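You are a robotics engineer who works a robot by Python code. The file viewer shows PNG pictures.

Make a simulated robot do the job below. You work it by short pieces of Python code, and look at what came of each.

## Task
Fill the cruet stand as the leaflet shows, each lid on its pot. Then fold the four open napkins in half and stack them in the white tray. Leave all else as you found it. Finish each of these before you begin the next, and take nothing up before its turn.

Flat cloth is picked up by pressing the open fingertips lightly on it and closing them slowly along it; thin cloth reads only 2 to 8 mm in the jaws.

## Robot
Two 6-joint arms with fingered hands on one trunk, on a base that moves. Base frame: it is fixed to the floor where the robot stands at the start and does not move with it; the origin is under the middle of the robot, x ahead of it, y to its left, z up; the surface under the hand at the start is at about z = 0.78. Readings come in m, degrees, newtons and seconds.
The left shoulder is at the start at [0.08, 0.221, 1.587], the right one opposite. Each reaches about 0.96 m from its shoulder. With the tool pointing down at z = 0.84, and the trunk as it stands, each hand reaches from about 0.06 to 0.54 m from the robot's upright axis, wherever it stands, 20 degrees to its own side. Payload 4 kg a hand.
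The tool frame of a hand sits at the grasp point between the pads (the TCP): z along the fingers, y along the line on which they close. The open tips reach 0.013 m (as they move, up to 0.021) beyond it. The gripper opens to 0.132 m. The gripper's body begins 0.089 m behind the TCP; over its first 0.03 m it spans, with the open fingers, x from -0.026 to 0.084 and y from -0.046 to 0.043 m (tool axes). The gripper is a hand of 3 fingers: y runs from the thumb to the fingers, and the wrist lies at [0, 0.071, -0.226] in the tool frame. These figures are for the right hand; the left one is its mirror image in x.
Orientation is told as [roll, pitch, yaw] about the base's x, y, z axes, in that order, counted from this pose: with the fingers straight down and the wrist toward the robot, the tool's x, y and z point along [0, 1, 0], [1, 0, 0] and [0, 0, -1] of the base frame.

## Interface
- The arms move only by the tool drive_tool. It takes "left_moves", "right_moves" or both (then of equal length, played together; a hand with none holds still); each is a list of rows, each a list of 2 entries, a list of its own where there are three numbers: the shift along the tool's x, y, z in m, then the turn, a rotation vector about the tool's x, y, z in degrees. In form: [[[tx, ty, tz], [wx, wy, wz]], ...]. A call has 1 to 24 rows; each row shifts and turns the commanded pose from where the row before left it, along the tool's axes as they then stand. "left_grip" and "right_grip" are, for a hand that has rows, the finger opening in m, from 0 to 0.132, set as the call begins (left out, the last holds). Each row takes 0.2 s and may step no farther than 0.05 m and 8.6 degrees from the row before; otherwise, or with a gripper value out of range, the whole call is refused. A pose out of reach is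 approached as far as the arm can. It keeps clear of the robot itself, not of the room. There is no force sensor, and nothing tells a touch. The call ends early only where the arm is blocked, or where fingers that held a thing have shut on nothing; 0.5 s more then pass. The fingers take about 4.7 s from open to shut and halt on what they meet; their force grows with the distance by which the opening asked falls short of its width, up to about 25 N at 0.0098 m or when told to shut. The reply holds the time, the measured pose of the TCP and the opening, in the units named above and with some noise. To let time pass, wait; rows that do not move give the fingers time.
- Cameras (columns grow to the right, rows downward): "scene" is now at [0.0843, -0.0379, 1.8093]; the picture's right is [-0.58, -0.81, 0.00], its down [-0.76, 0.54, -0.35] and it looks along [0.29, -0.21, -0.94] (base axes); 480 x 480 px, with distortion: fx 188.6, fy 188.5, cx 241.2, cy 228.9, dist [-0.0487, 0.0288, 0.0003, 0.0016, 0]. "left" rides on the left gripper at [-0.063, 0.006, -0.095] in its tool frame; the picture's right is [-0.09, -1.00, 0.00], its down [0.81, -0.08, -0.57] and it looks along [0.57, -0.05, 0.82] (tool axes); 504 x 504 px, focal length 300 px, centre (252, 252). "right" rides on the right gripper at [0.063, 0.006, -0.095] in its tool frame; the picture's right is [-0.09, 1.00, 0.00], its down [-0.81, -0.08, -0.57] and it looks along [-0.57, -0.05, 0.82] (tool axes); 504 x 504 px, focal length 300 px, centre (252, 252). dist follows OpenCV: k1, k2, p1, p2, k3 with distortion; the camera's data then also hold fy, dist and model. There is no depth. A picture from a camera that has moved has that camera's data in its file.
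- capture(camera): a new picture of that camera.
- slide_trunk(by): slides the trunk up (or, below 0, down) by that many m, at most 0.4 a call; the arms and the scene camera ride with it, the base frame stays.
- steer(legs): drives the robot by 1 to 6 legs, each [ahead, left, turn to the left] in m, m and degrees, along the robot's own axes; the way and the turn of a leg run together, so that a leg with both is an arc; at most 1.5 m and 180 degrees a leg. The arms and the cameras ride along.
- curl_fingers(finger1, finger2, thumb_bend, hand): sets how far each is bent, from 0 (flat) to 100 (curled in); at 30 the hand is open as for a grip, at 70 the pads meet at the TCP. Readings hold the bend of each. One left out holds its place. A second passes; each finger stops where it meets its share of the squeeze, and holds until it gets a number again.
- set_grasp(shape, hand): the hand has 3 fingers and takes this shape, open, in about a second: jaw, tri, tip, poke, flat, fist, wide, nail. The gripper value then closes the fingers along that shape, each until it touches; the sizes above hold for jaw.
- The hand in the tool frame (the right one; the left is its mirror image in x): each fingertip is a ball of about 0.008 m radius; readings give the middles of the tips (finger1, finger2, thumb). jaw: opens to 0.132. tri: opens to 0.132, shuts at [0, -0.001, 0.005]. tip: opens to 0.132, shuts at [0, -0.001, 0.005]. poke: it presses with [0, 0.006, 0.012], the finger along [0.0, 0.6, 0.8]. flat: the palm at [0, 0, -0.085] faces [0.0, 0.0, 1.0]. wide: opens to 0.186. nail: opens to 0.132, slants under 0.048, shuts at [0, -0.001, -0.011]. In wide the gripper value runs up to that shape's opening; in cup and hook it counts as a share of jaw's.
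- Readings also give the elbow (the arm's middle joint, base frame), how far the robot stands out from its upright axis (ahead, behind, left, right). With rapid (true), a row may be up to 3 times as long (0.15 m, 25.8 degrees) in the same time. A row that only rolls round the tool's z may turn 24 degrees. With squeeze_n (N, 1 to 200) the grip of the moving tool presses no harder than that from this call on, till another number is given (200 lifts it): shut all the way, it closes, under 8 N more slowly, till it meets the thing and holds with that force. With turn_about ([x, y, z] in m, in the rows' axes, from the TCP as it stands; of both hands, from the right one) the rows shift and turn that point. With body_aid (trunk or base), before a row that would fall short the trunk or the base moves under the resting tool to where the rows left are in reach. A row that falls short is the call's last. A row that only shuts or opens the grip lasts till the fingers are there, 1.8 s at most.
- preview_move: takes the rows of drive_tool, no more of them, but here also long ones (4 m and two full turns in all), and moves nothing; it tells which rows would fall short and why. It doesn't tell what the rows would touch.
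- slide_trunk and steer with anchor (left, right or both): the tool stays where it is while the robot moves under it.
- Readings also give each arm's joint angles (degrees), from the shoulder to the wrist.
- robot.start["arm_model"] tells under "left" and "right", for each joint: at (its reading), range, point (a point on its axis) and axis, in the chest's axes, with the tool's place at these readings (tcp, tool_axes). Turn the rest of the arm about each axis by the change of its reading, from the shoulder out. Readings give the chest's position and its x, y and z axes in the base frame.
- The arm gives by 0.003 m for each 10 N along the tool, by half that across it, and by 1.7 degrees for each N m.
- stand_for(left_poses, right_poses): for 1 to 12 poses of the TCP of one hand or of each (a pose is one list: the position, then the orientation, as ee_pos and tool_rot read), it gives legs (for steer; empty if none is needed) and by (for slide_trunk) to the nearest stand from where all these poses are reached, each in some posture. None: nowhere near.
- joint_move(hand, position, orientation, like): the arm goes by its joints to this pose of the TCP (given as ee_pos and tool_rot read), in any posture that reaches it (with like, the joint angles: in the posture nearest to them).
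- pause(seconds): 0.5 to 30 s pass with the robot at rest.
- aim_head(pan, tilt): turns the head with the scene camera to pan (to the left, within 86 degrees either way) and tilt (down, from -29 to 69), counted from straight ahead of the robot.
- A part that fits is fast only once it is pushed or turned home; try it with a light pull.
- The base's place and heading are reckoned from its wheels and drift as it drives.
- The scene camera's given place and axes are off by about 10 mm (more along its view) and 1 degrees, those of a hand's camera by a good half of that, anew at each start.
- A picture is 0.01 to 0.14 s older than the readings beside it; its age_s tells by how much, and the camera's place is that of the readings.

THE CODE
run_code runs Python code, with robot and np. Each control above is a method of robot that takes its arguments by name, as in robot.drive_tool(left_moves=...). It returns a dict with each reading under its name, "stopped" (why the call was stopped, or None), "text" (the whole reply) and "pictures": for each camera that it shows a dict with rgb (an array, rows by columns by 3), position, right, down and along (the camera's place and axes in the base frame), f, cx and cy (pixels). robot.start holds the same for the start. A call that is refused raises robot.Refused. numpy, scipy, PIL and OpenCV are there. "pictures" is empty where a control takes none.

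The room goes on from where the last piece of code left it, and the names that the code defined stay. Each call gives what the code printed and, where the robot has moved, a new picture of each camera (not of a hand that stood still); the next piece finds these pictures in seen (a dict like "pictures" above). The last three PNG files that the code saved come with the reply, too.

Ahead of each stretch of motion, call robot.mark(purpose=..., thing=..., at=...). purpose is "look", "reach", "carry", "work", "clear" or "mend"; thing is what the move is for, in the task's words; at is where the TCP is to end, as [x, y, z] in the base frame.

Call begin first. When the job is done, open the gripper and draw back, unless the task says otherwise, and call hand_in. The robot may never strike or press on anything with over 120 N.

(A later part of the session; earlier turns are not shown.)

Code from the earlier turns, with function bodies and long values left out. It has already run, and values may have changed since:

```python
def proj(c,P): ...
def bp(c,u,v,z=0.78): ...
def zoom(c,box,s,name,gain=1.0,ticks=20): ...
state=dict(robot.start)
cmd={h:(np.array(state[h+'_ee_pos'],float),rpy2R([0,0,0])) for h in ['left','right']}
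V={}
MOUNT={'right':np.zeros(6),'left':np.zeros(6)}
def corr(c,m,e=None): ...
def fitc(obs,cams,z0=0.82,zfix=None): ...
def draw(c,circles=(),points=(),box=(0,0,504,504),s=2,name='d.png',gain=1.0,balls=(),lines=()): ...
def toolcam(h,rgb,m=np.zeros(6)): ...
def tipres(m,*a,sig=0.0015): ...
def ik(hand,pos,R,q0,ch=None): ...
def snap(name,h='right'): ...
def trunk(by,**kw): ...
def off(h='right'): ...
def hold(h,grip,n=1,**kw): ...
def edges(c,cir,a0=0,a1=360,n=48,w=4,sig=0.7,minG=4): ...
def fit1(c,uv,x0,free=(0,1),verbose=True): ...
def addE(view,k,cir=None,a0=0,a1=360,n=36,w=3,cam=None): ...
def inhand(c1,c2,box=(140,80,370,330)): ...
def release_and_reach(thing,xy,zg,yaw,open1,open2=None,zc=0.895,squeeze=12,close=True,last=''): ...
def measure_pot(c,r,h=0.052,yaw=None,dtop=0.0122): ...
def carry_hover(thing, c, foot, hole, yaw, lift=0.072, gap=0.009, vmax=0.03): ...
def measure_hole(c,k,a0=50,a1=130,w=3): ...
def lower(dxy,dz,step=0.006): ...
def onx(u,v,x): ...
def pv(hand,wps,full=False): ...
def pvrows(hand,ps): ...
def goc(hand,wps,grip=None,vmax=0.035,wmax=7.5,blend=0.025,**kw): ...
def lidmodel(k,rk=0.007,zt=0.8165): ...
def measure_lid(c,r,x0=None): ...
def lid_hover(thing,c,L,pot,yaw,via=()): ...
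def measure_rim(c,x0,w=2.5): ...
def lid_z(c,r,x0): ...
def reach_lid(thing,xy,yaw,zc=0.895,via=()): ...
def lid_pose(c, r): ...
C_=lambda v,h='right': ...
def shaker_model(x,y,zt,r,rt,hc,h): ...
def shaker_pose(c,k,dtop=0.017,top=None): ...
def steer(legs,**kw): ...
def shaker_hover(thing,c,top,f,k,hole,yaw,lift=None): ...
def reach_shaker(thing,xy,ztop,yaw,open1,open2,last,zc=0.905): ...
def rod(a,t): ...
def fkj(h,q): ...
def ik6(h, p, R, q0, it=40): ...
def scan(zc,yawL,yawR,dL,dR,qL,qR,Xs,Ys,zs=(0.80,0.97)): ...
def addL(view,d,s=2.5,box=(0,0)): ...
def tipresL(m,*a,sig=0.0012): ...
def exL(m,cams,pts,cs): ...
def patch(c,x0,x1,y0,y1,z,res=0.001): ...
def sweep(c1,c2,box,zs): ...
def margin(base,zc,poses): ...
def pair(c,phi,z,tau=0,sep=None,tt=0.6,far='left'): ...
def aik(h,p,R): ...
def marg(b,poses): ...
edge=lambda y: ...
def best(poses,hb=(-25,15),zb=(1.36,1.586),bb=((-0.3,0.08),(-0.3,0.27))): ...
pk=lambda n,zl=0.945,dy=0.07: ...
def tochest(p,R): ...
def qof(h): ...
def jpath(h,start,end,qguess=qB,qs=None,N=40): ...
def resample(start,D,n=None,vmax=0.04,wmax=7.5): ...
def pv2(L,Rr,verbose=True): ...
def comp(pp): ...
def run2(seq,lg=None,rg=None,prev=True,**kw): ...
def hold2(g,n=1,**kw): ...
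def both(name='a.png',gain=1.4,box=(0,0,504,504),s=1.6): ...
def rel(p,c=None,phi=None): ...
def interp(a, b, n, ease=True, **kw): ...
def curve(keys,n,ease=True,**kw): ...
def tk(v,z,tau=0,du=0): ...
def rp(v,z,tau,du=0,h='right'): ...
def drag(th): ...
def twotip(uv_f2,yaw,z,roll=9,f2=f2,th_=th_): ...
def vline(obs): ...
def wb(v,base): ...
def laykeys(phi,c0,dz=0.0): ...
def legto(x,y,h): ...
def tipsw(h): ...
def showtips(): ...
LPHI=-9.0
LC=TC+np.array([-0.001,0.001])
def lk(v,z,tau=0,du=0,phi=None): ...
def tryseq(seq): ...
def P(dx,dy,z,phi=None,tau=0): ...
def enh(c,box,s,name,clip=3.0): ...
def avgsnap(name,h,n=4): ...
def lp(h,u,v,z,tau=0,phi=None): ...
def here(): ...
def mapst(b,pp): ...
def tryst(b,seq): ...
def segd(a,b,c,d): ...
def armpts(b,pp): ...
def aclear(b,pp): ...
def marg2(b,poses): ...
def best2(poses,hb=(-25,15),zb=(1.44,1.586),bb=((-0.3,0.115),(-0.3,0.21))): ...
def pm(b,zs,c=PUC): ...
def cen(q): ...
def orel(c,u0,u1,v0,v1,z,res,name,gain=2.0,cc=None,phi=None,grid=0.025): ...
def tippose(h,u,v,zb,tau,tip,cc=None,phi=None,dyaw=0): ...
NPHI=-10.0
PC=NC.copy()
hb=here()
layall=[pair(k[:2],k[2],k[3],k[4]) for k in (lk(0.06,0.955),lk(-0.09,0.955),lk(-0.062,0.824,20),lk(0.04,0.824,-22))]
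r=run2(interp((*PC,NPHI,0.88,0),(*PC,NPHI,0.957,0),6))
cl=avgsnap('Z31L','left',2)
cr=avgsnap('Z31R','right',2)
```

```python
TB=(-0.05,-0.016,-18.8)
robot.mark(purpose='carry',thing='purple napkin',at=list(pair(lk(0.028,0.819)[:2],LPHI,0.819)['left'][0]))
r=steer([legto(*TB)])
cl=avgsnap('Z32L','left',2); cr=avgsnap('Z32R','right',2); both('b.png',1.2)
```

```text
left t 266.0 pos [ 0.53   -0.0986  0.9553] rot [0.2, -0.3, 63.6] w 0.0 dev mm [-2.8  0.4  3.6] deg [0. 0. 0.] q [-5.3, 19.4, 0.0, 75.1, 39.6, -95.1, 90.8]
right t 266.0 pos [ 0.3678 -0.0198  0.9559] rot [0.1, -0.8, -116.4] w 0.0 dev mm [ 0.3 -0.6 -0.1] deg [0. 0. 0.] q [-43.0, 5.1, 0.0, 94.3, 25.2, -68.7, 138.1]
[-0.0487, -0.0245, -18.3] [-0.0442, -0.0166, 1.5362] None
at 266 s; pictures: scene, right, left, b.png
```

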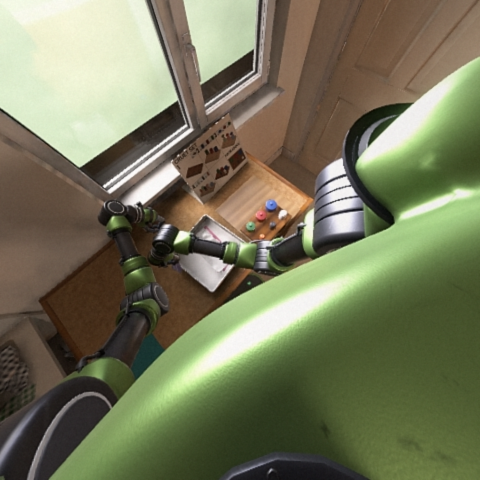

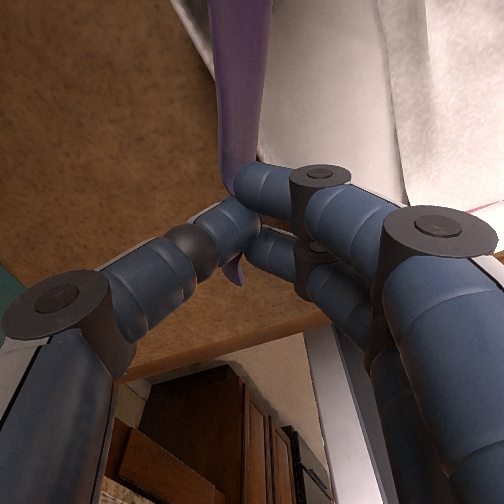

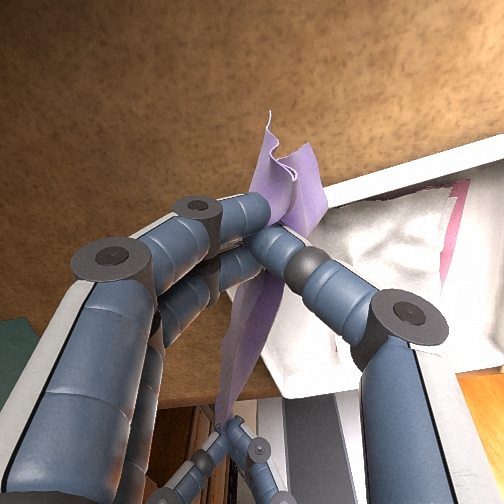

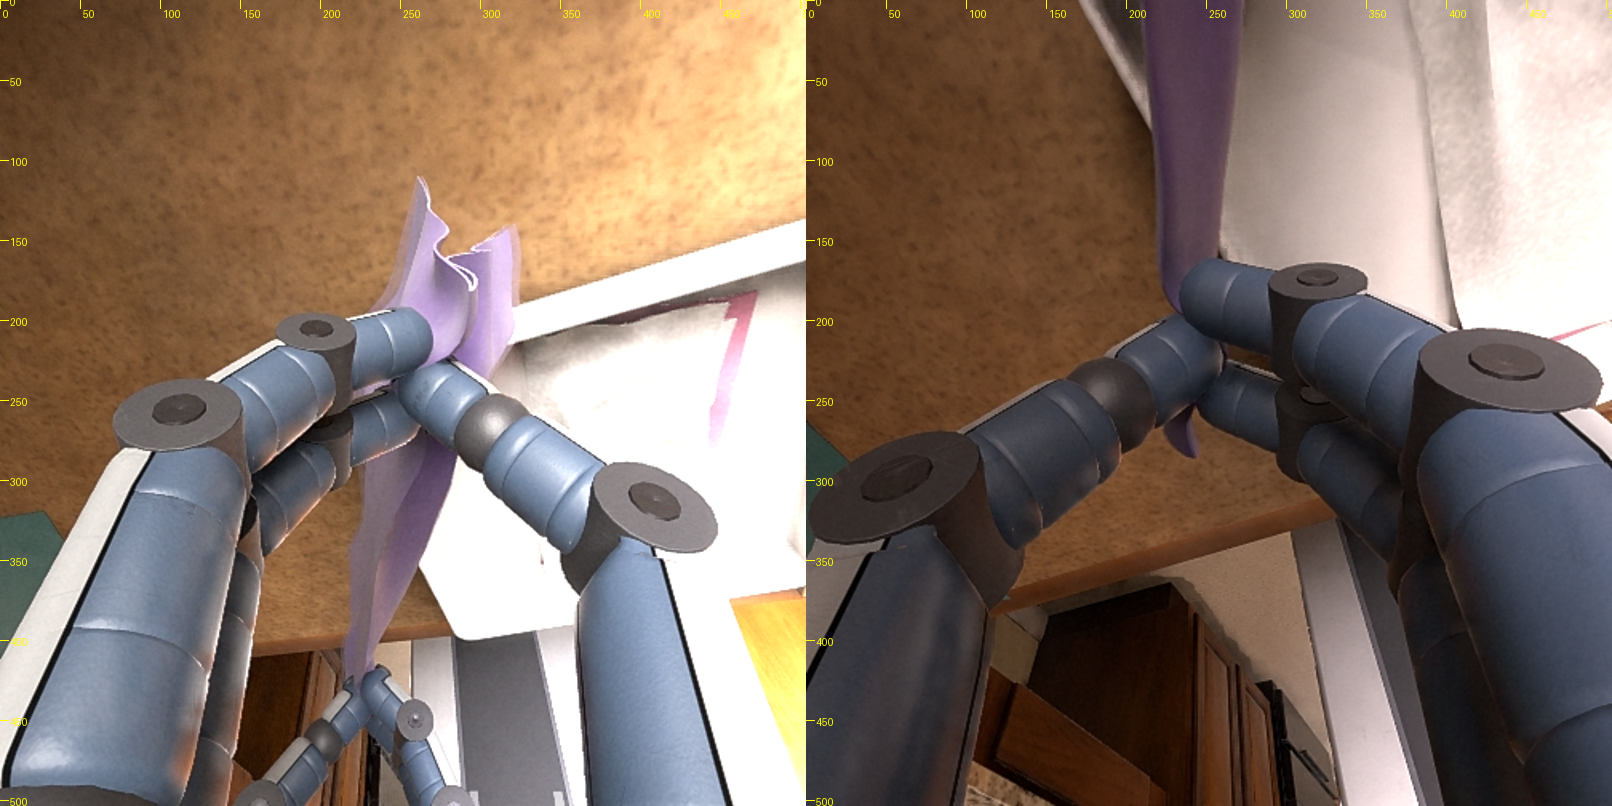

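```python
c15=corr(V['Z15L'],MOUNT['left'])
print('pink FR before',bp(c15,367,190.5,0.786).round(4),'now',bp(cl,473,181,0.786).round(4))
OFFS={h:off(h) for h in cmd}
c0=(np.array(state['left_ee_pos'])+state['right_ee_pos'])/2; ph0=state['left_tool_rot'][2]-90
kS=lk(-0.082,0.955)
seq=interp((c0[0],c0[1],ph0,c0[2],0),kS,14)
tm=-22
layB=[kS,lk(-0.088,0.927),lk(-0.085,0.903,tm*0.08),lk(-0.062,0.884,tm*0.25),lk(-0.032,0.866,tm*0.42),lk(0.0,0.841,tm*0.7),lk(0.028,0.819,tm)]
print(tryseq(seq[1::2]+curve(layB,14)))
r=run2(seq); print(r['stopped'])
cl=avgsnap('Z33L','left',1); cr=avgsnap('Z33R','right',1); both('b.png',1.0)
```

```text
pink FR before [ 0.4129 -0.277   0.786 ] now [ 0.4149 -0.2739  0.786 ]
every row is in reach
left t 272.1 pos [ 0.3754 -0.2661  0.9545] rot [-0.4, -0.8, 80.8] w 0.0 dev mm [-4.5 -1.7  3.1] deg [ 0.1 -0.4 -0.2] q [-33.0, 12.6, 0.0, 84.3, 29.5, -70.5, 128.6]
right t 272.1 pos [ 0.1972 -0.2379  0.9546] rot [0.2, -0.3, -98.9] w 0.0 dev mm [-1.8 -2.6 -0.5] deg [ 0.3 -0.2  0.1] q [-6.2, -22.6, 0.0, 119.9, 40.0, -97.5, 91.9]
None
at 272 s; pictures: scene, right, left, b.png
```

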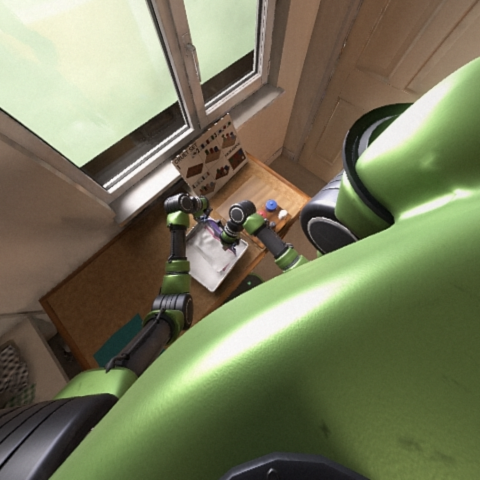

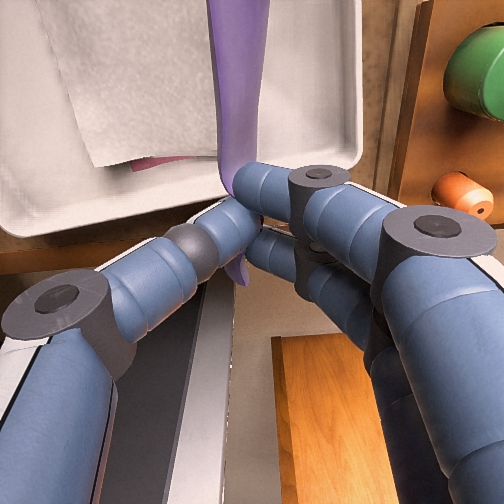

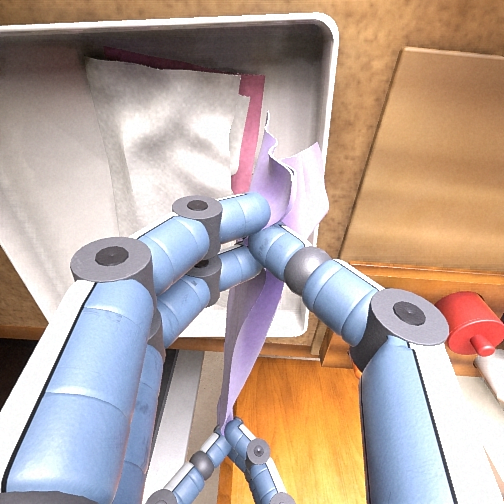

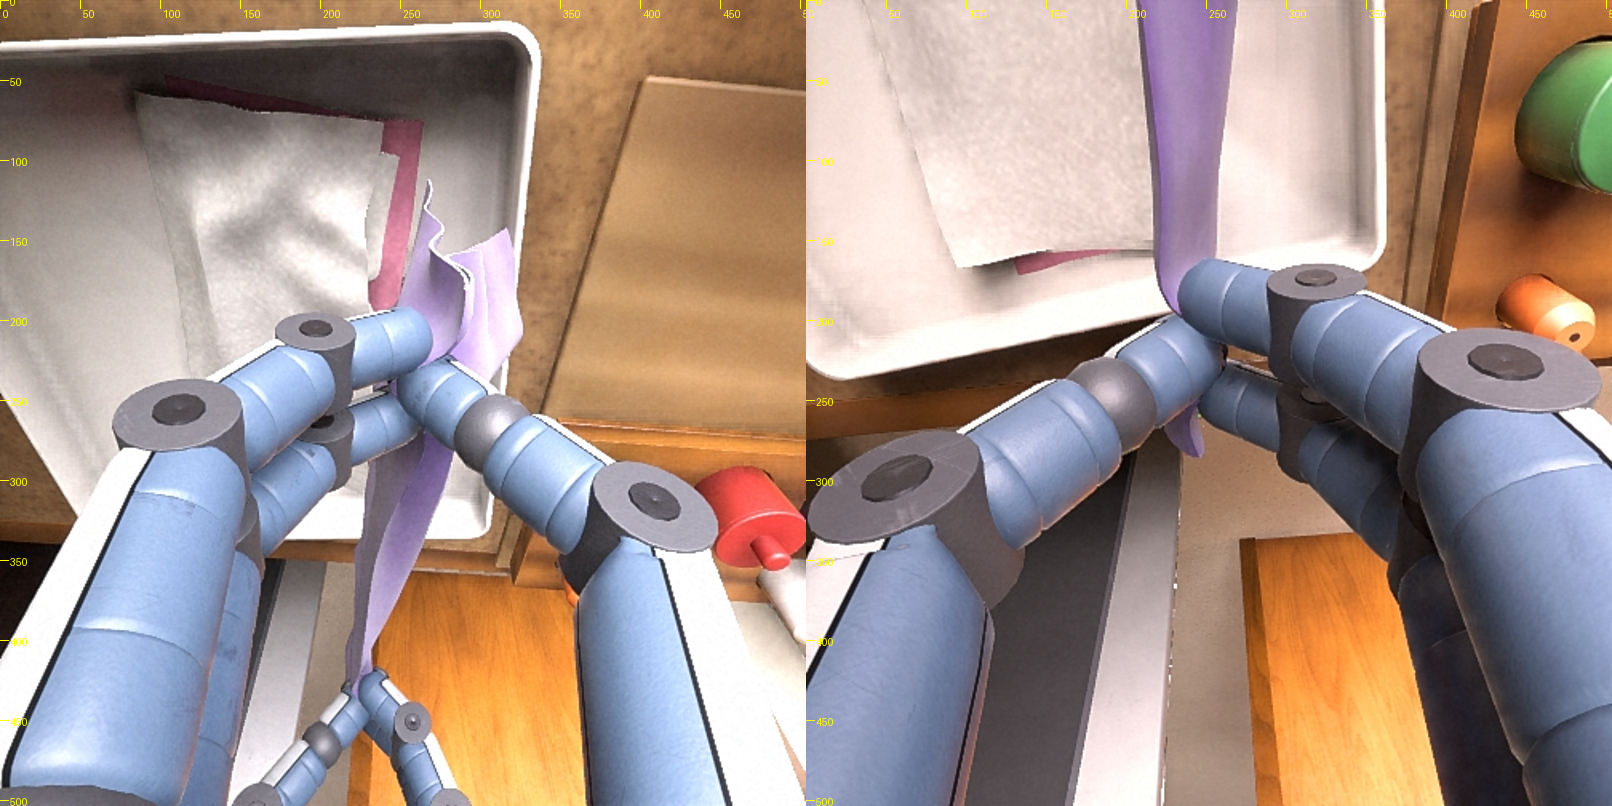

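```python
print('pink FR now',bp(cl,264.5,75.5,0.786).round(4))
OFFS={h:off(h) for h in cmd}
c0=(np.array(state['left_ee_pos'])+state['right_ee_pos'])/2
layB=[(c0[0],c0[1],LPHI,c0[2],0),lk(-0.075,0.93),lk(-0.072,0.905,tm*0.08),lk(-0.053,0.886,tm*0.25),lk(-0.026,0.866,tm*0.42),lk(0.004,0.841,tm*0.7),lk(0.031,0.819,tm)]
seq=curve(layB[:5],10)
r=run2(seq); print(r['stopped'])
cl=avgsnap('Z34L','left',1); cr=avgsnap('Z34R','right',1); both('b.png',1.0)
enh(cl,(150,50,450,420),2.8,'z.png',2.0)
```

```text
pink FR now [ 0.4175 -0.2748  0.786 ]
left t 275.3 pos [ 0.3861 -0.2084  0.8666] rot [-0.2, 8.8, 81.0] w 0.0 dev mm [-4.2 -1.3  3.7] deg [-0.2 -0.2  0. ] q [-22.8, 5.5, 0.0, 76.1, 46.9, -60.3, 105.8]
right t 275.3 pos [ 0.2083 -0.1804  0.866 ] rot [0.2, -9.8, -99.0] w 0.0 dev mm [-1.5 -2.4 -0.5] deg [ 0.  -0.2  0. ] q [-28.7, -19.1, 0.0, 103.9, 29.3, -75.7, 104.1]
None
at 275 s; pictures: scene, right, left, b.png, z.png
```

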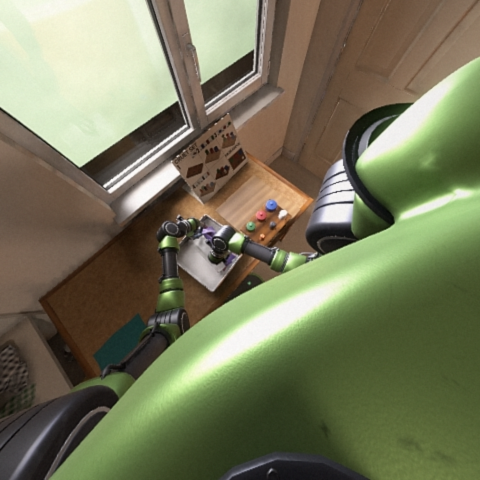

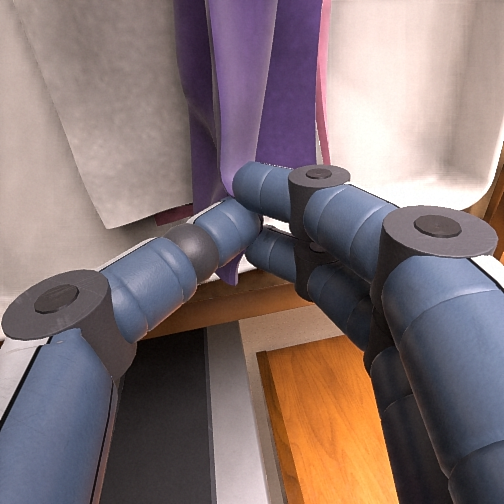

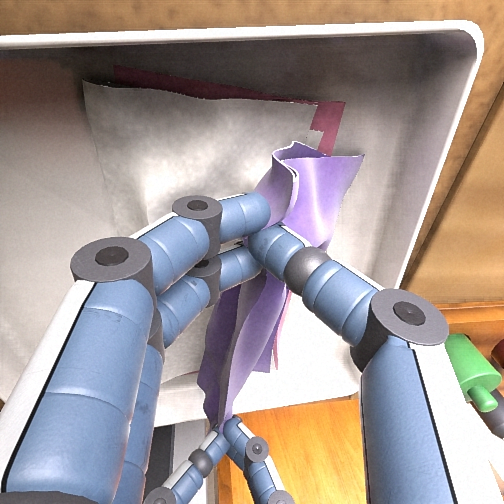

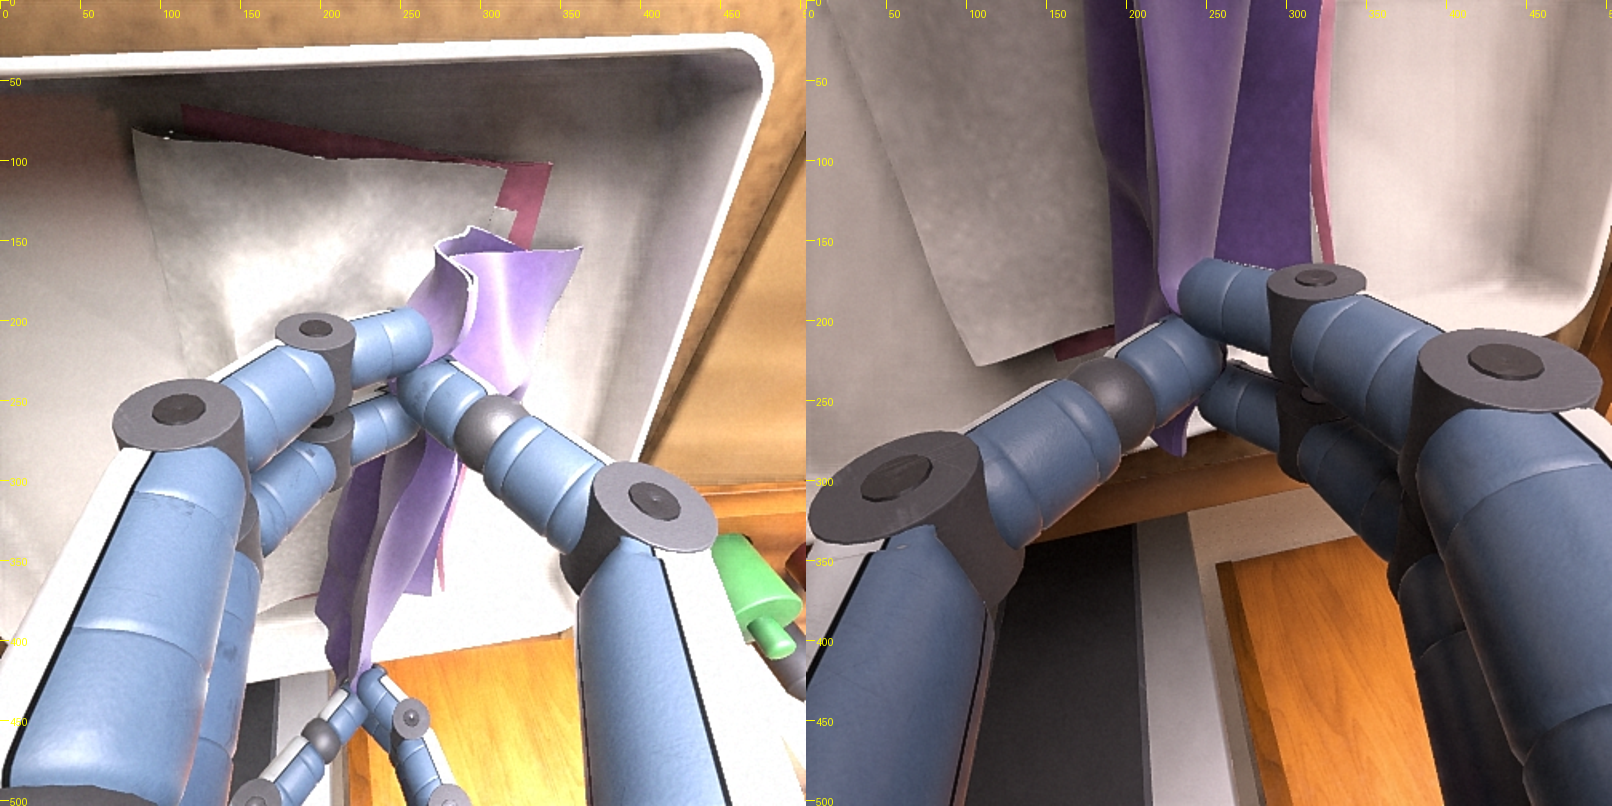

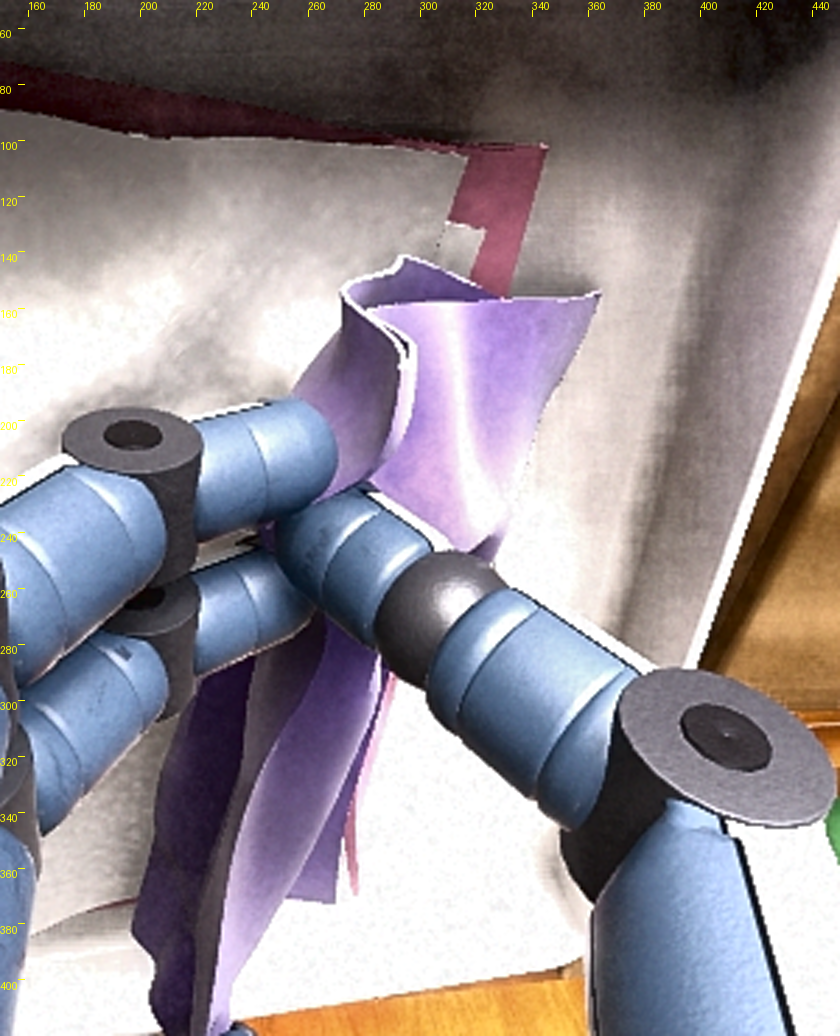

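```python
cl=avgsnap('Z34L','left',3); cr=avgsnap('Z34R','right',3)
for z in (0.795,0.81,0.825,0.84):
    print(z,'L',[tuple(float(x) for x in rel(bp(cl,u,v,z),LC,LPHI)) for u,v in [(220,290),(206,335),(198,383),(204,410)]],'R',[tuple(float(x) for x in rel(bp(cr,u,v,z),LC,LPHI)) for u,v in [(175,5),(188,110),(193,205)]])
print('top edge',[rel(bp(cl,u,v,0.795),LC,LPHI) for u,v in [(364,154),(269,372),(285,290)]],rel(bp(cr,316,100,0.795),LC,LPHI))
enh(cl,(170,260,310,450),5,'z.png',3.0); enh(cr,(140,0,350,310),3.2,'z2.png',3.0)
r=robot.capture(camera='scene'); sc=r['pictures']['scene']; zoom(sc,(160,200,280,310),8,'z3.png',gain=1.0)
```

```text
0.795 L [(-0.0005, -0.0197), (-0.0517, -0.0096), (-0.1236, -0.0022), (-0.1775, -0.0081)] R [(-0.0253, -0.0114), (-0.0635, -0.0086), (-0.1116, -0.0014)]
0.81 L [(0.0137, -0.0183), (-0.033, -0.0091), (-0.0984, -0.0024), (-0.1474, -0.0077)] R [(-0.0268, -0.0117), (-0.0613, -0.0092), (-0.1048, -0.0027)]
0.825 L [(0.0278, -0.0169), (-0.0142, -0.0086), (-0.0731, -0.0026), (-0.1172, -0.0074)] R [(-0.0282, -0.012), (-0.0591, -0.0098), (-0.0981, -0.0039)]
0.84 L [(0.0419, -0.0155), (0.0046, -0.0081), (-0.0478, -0.0027), (-0.0871, -0.007)] R [(-0.0297, -0.0123), (-0.0569, -0.0104), (-0.0913, -0.0052)]
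top edge [array([ 0.1056, -0.1016]), array([-0.115 , -0.0725]), array([-0.0029, -0.0707])] [-0.0662 -0.0713]
at 275 s; pictures: z.png, z2.png, z3.png
```

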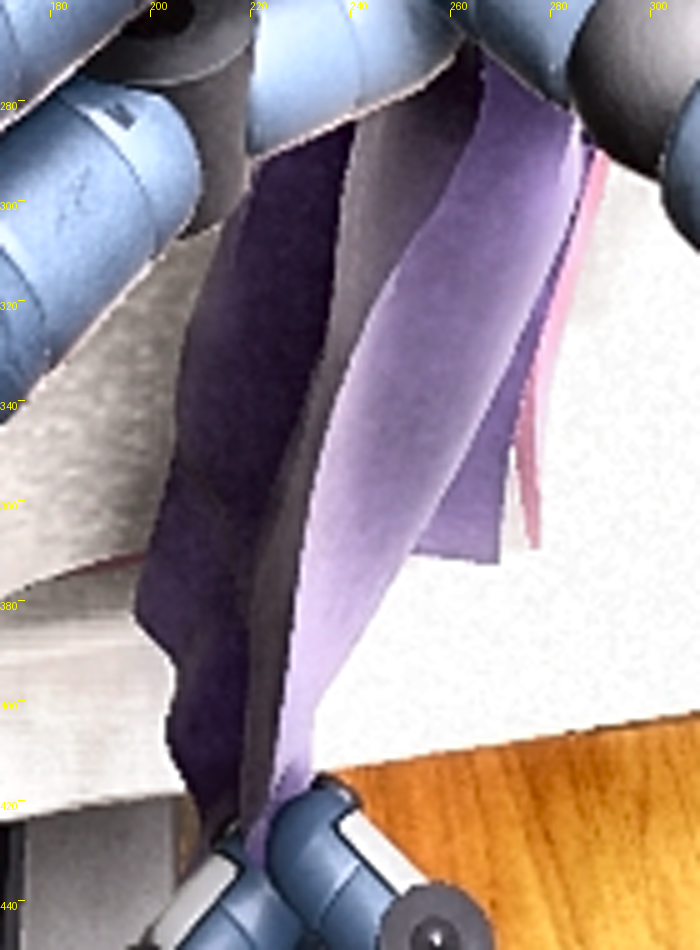

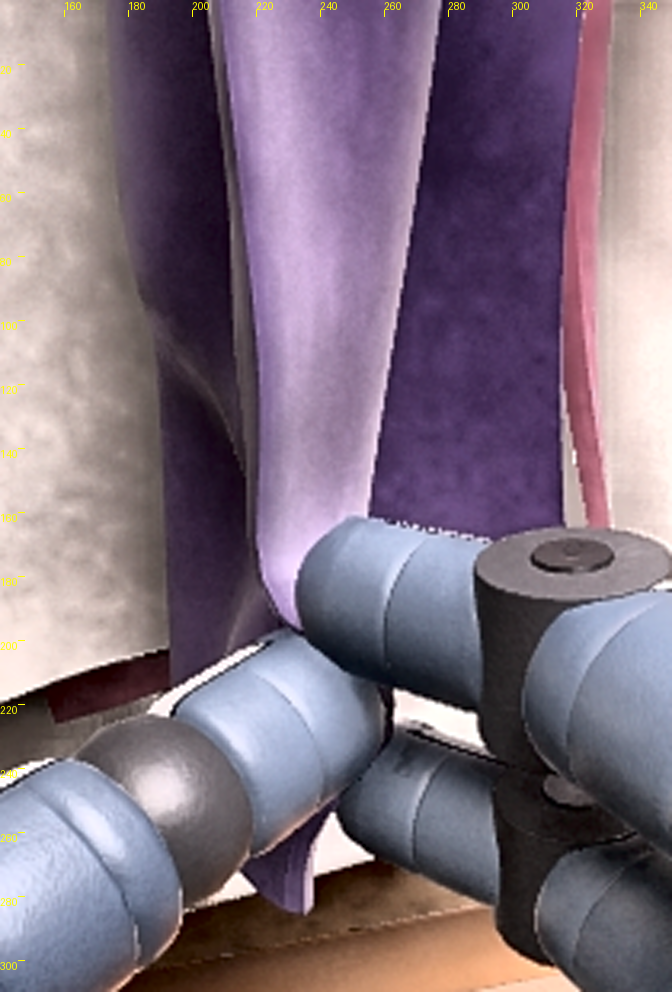

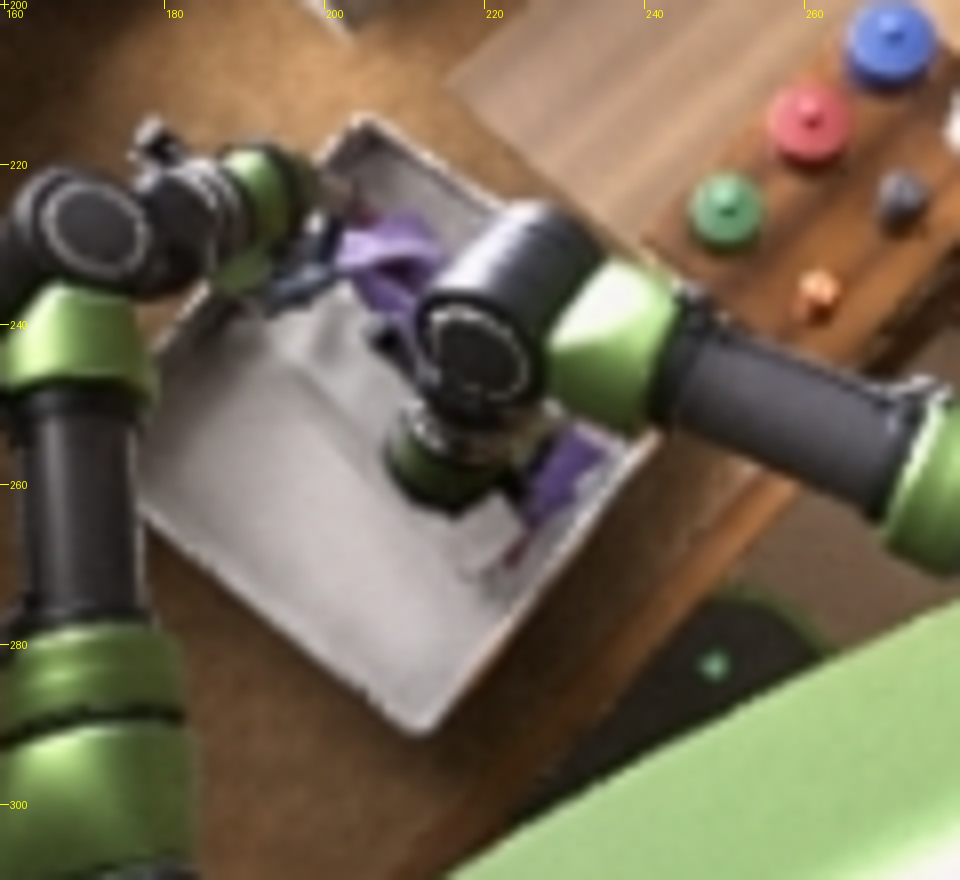

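```python
upk=[lk(-0.026,0.866,tm*0.42),lk(-0.045,0.895,-14),lk(-0.066,0.922,-21)]
dnk=[upk[-1],lk(-0.058,0.906,-21),lk(-0.038,0.889,-21),lk(-0.014,0.869,-21),lk(0.012,0.843,-21.5),lk(0.033,0.819,-22)]
print(tryseq(curve(upk,6)+curve(dnk,12)))
seq=curve(upk,6)
robot.mark(purpose='mend',thing='purple napkin',at=list(seq[-1]['left'][0]))
r=run2(seq); print(r['stopped'])
cl=avgsnap('Z35L','left',1); cr=avgsnap('Z35R','right',1); both('b.png',1.0)
```

```text
every row is in reach
left t 277.2 pos [ 0.3794 -0.2479  0.9228] rot [-0.3, 20.2, 80.9] w 0.0 dev mm [-4.7 -1.3  3.9] deg [ 0.2 -0.3  0. ] q [-22.9, 4.4, 0.0, 82.8, 57.1, -60.7, 104.5]
right t 277.2 pos [ 0.2015 -0.2198  0.922 ] rot [0.2, -21.4, -99.1] w 0.0 dev mm [-2.  -2.3 -0.5] deg [ 0.2 -0.2 -0. ] q [-30.4, -19.8, 0.0, 114.1, 17.3, -87.3, 111.2]
None
at 277 s; pictures: scene, right, left, b.png
```

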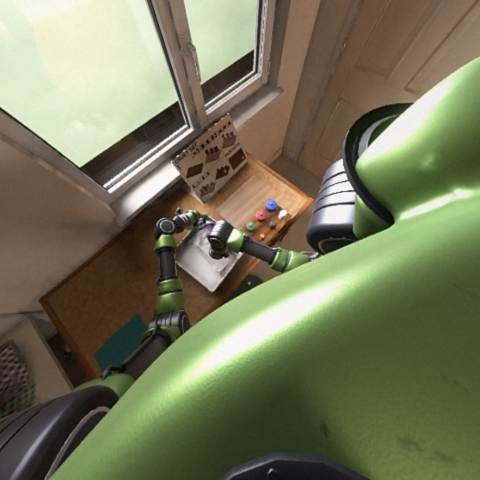

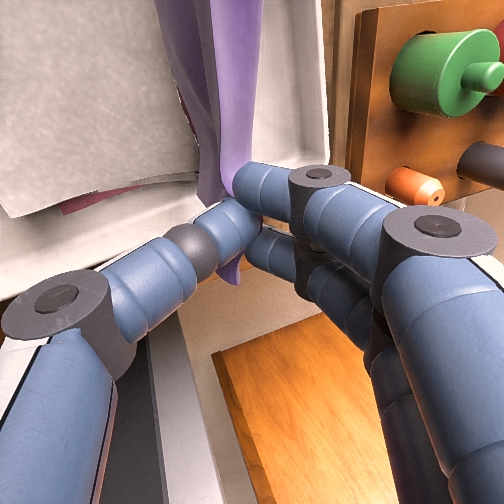

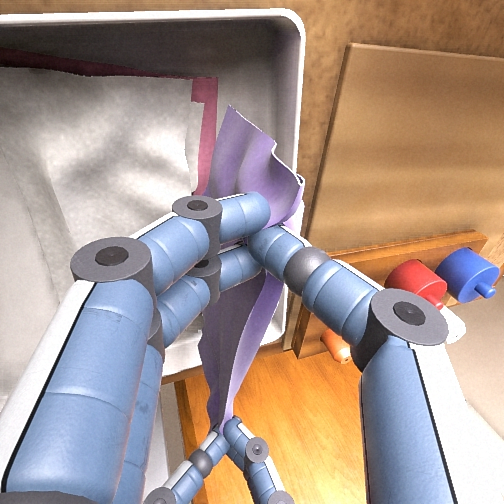

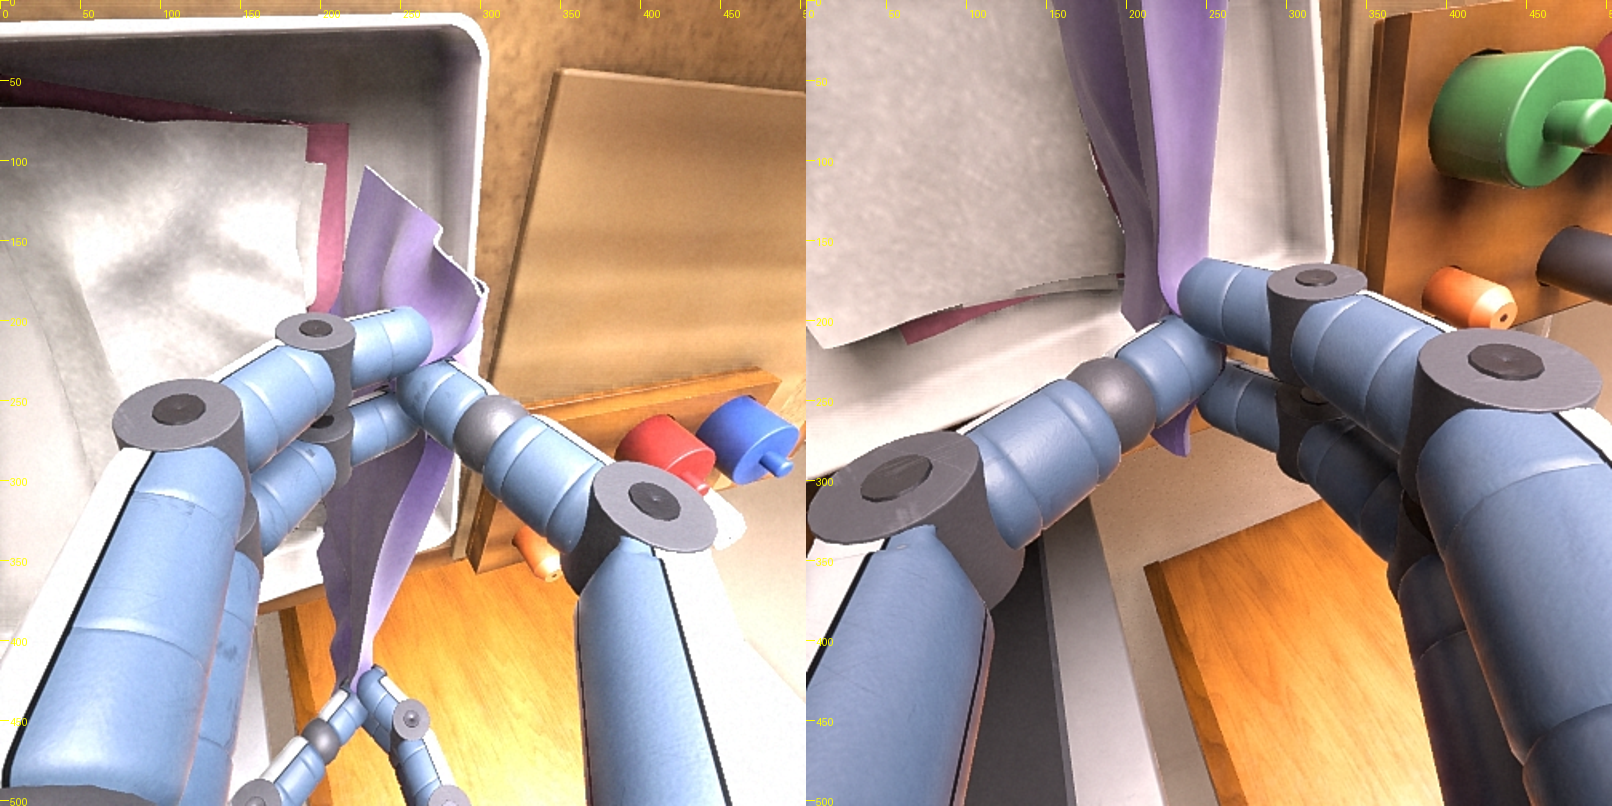

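```python
cl=avgsnap('Z35L','left',2); cr=avgsnap('Z35R','right',2)
for z in (0.805,0.815,0.825):
    print(z,'L',[tuple(float(x) for x in rel(bp(cl,u,v,z),LC,LPHI)) for u,v in [(229,104),(213,190),(203,292),(199,345)]],'R',[tuple(float(x) for x in rel(bp(cr,u,v,z),LC,LPHI)) for u,v in [(158,5),(180,100),(198,160),(196,195)]])
enh(cl,(170,80,330,450),2.8,'z.png',3.0); enh(cr,(120,0,330,310),3.2,'z2.png',3.0)
```

```text
0.805 L [(0.1192, -0.0884), (0.0596, -0.0788), (-0.0436, -0.0709), (-0.1214, -0.0663)] R [(-0.0212, -0.066), (-0.0648, -0.0673), (-0.1013, -0.0711), (-0.1248, -0.0651)]
0.815 L [(0.1209, -0.0853), (0.0643, -0.0762), (-0.0339, -0.0687), (-0.1079, -0.0643)] R [(-0.0221, -0.0646), (-0.0636, -0.0658), (-0.0982, -0.0694), (-0.1206, -0.0637)]
0.825 L [(0.1227, -0.0823), (0.069, -0.0736), (-0.0242, -0.0665), (-0.0944, -0.0624)] R [(-0.0231, -0.0631), (-0.0624, -0.0644), (-0.0952, -0.0678), (-0.1164, -0.0623)]
at 278 s; pictures: z.png, z2.png
```

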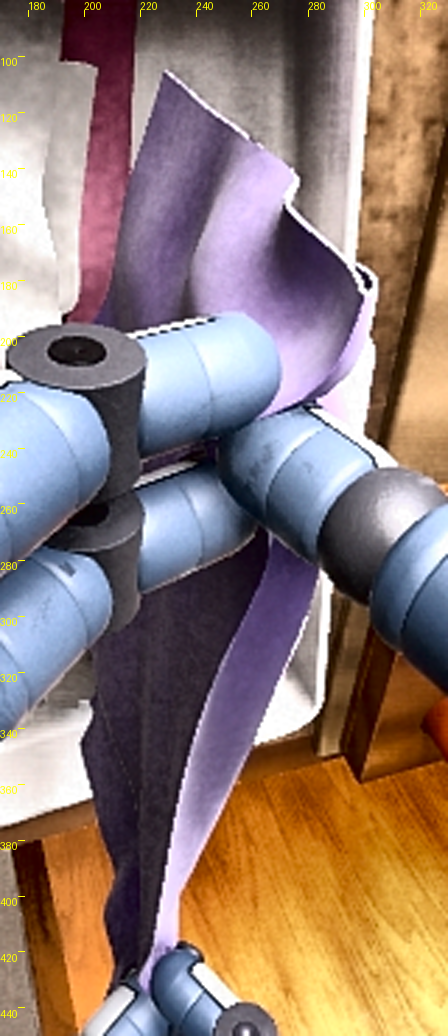

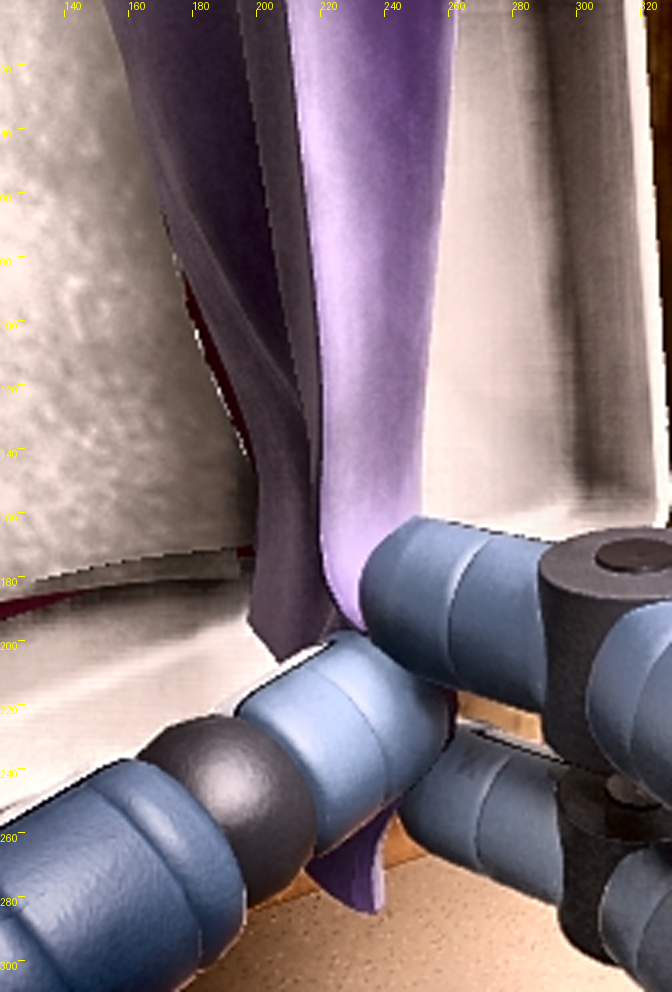

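```python
robot.mark(purpose='carry',thing='purple napkin',at=list(pair(lk(0.036,0.819)[:2],LPHI,0.819)['left'][0]))
seq=interp(upk[-1],lk(-0.091,0.923,-21),3)+curve([lk(-0.091,0.923,-21),lk(-0.072,0.914,-21),lk(-0.05,0.905,-21),lk(-0.025,0.889,-21)],7)
r=run2(seq); print(r['stopped'])
cl=avgsnap('Z36L','left',2); cr=avgsnap('Z36R','right',2); both('b.png',1.0)
for z in (0.795,0.82):
    print(z,[tuple(proj(cr,np.array([[*lk(v,z,0,-0.06)[:2],z]]))[0].round(0)) for v in (0,-0.025,-0.05,-0.075)])
```

```text
left t 280.3 pos [ 0.3862 -0.2071  0.8899] rot [-0.3, 20.3, 80.9] w 0.0 dev mm [-4.3 -1.   4. ] deg [ 0.1 -0.3  0. ] q [-17.7, 2.2, 0.0, 79.7, 60.6, -62.3, 96.3]
right t 280.3 pos [ 0.2086 -0.1792  0.8894] rot [0.1, -21.5, -99.1] w 0.0 dev mm [-1.4 -2.2 -0.1] deg [ 0.1 -0.1 -0.1] q [-38.6, -16.6, 0.0, 106.2, 16.2, -80.6, 117.7]
None
0.795 [(np.float64(134.0), np.float64(103.0)), (np.float64(183.0), np.float64(96.0)), (np.float64(229.0), np.float64(90.0)), (np.float64(271.0), np.float64(83.0))]
0.82 [(np.float64(137.0), np.float64(110.0)), (np.float64(194.0), np.float64(102.0)), (np.float64(245.0), np.float64(94.0)), (np.float64(292.0), np.float64(87.0))]
at 281 s; pictures: scene, right, left, b.png
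```

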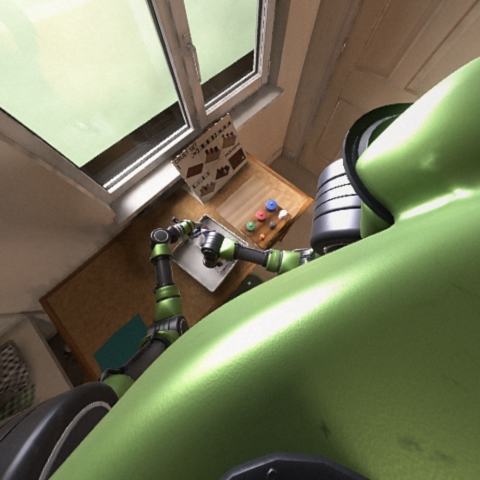

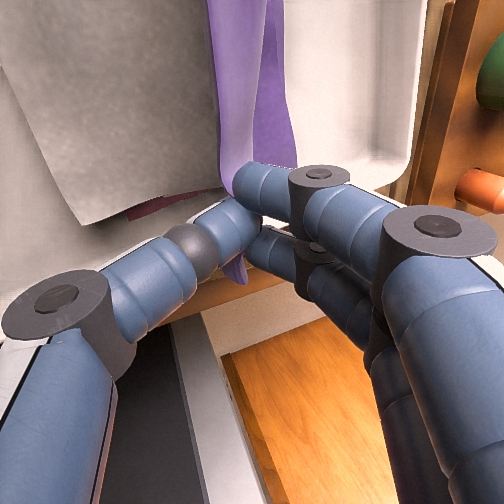

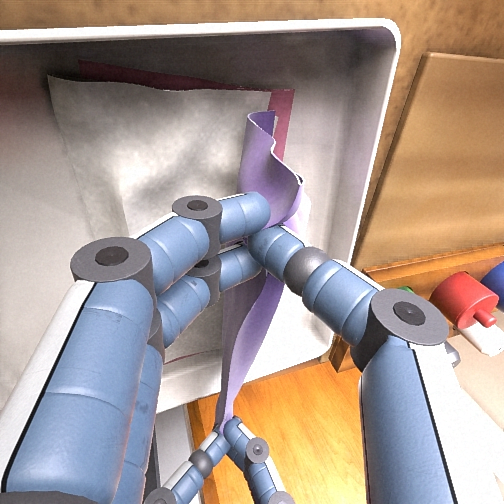

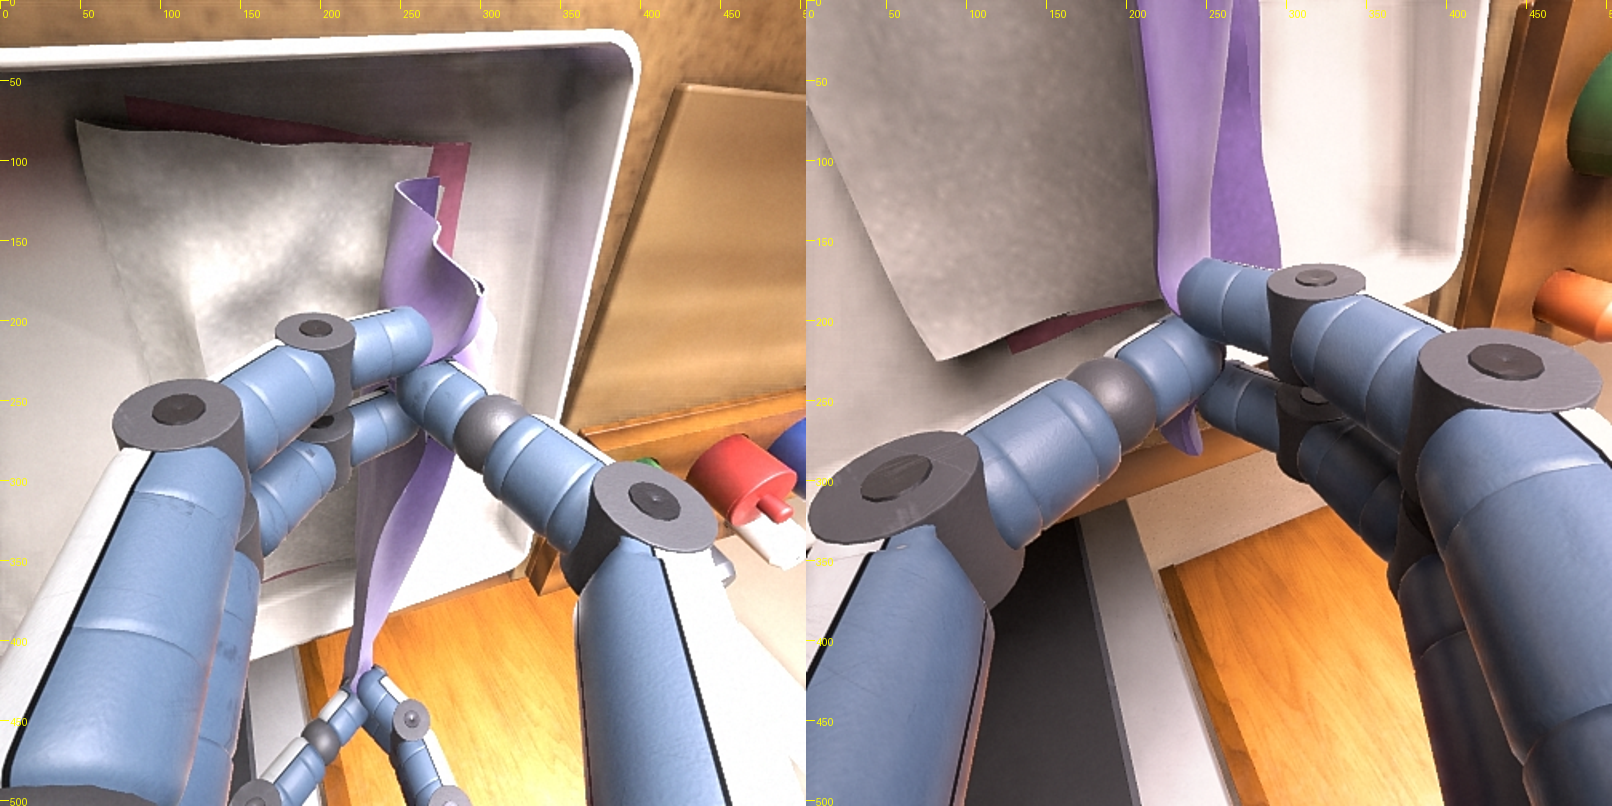

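```python
seq=curve([lk(-0.025,0.889,-21),lk(0.0,0.863,-21.3),lk(0.02,0.838,-21.7),lk(0.036,0.819,-22)],7)
r=run2(seq); print(r['stopped'])
cl=avgsnap('Z37L','left',2); cr=avgsnap('Z37R','right',2); both('b.png',1.0)
orel(cl,-0.16,0.16,-0.14,0.1,0.793,0.0004,'o.png',1.0,LC,LPHI)
```

```text
left t 283.4 pos [ 0.3959 -0.1466  0.8195] rot [-0.3, 21.1, 80.8] w 0.0 dev mm [-4.1 -0.7  3.6] deg [ 0.3 -0.3 -0.1] q [-8.6, 2.8, 0.0, 66.1, 67.0, -64.6, 78.5]
right t 283.4 pos [ 0.2182 -0.1185  0.8198] rot [0.1, -22.4, -99.1] w 0.0 dev mm [-1.3 -1.8  0.3] deg [ 0.2 -0.1 -0.1] q [-49.2, -8.9, 0.0, 87.6, 14.4, -67.7, 125.5]
None
at 283 s; pictures: scene, right, left, b.png, o.png
```

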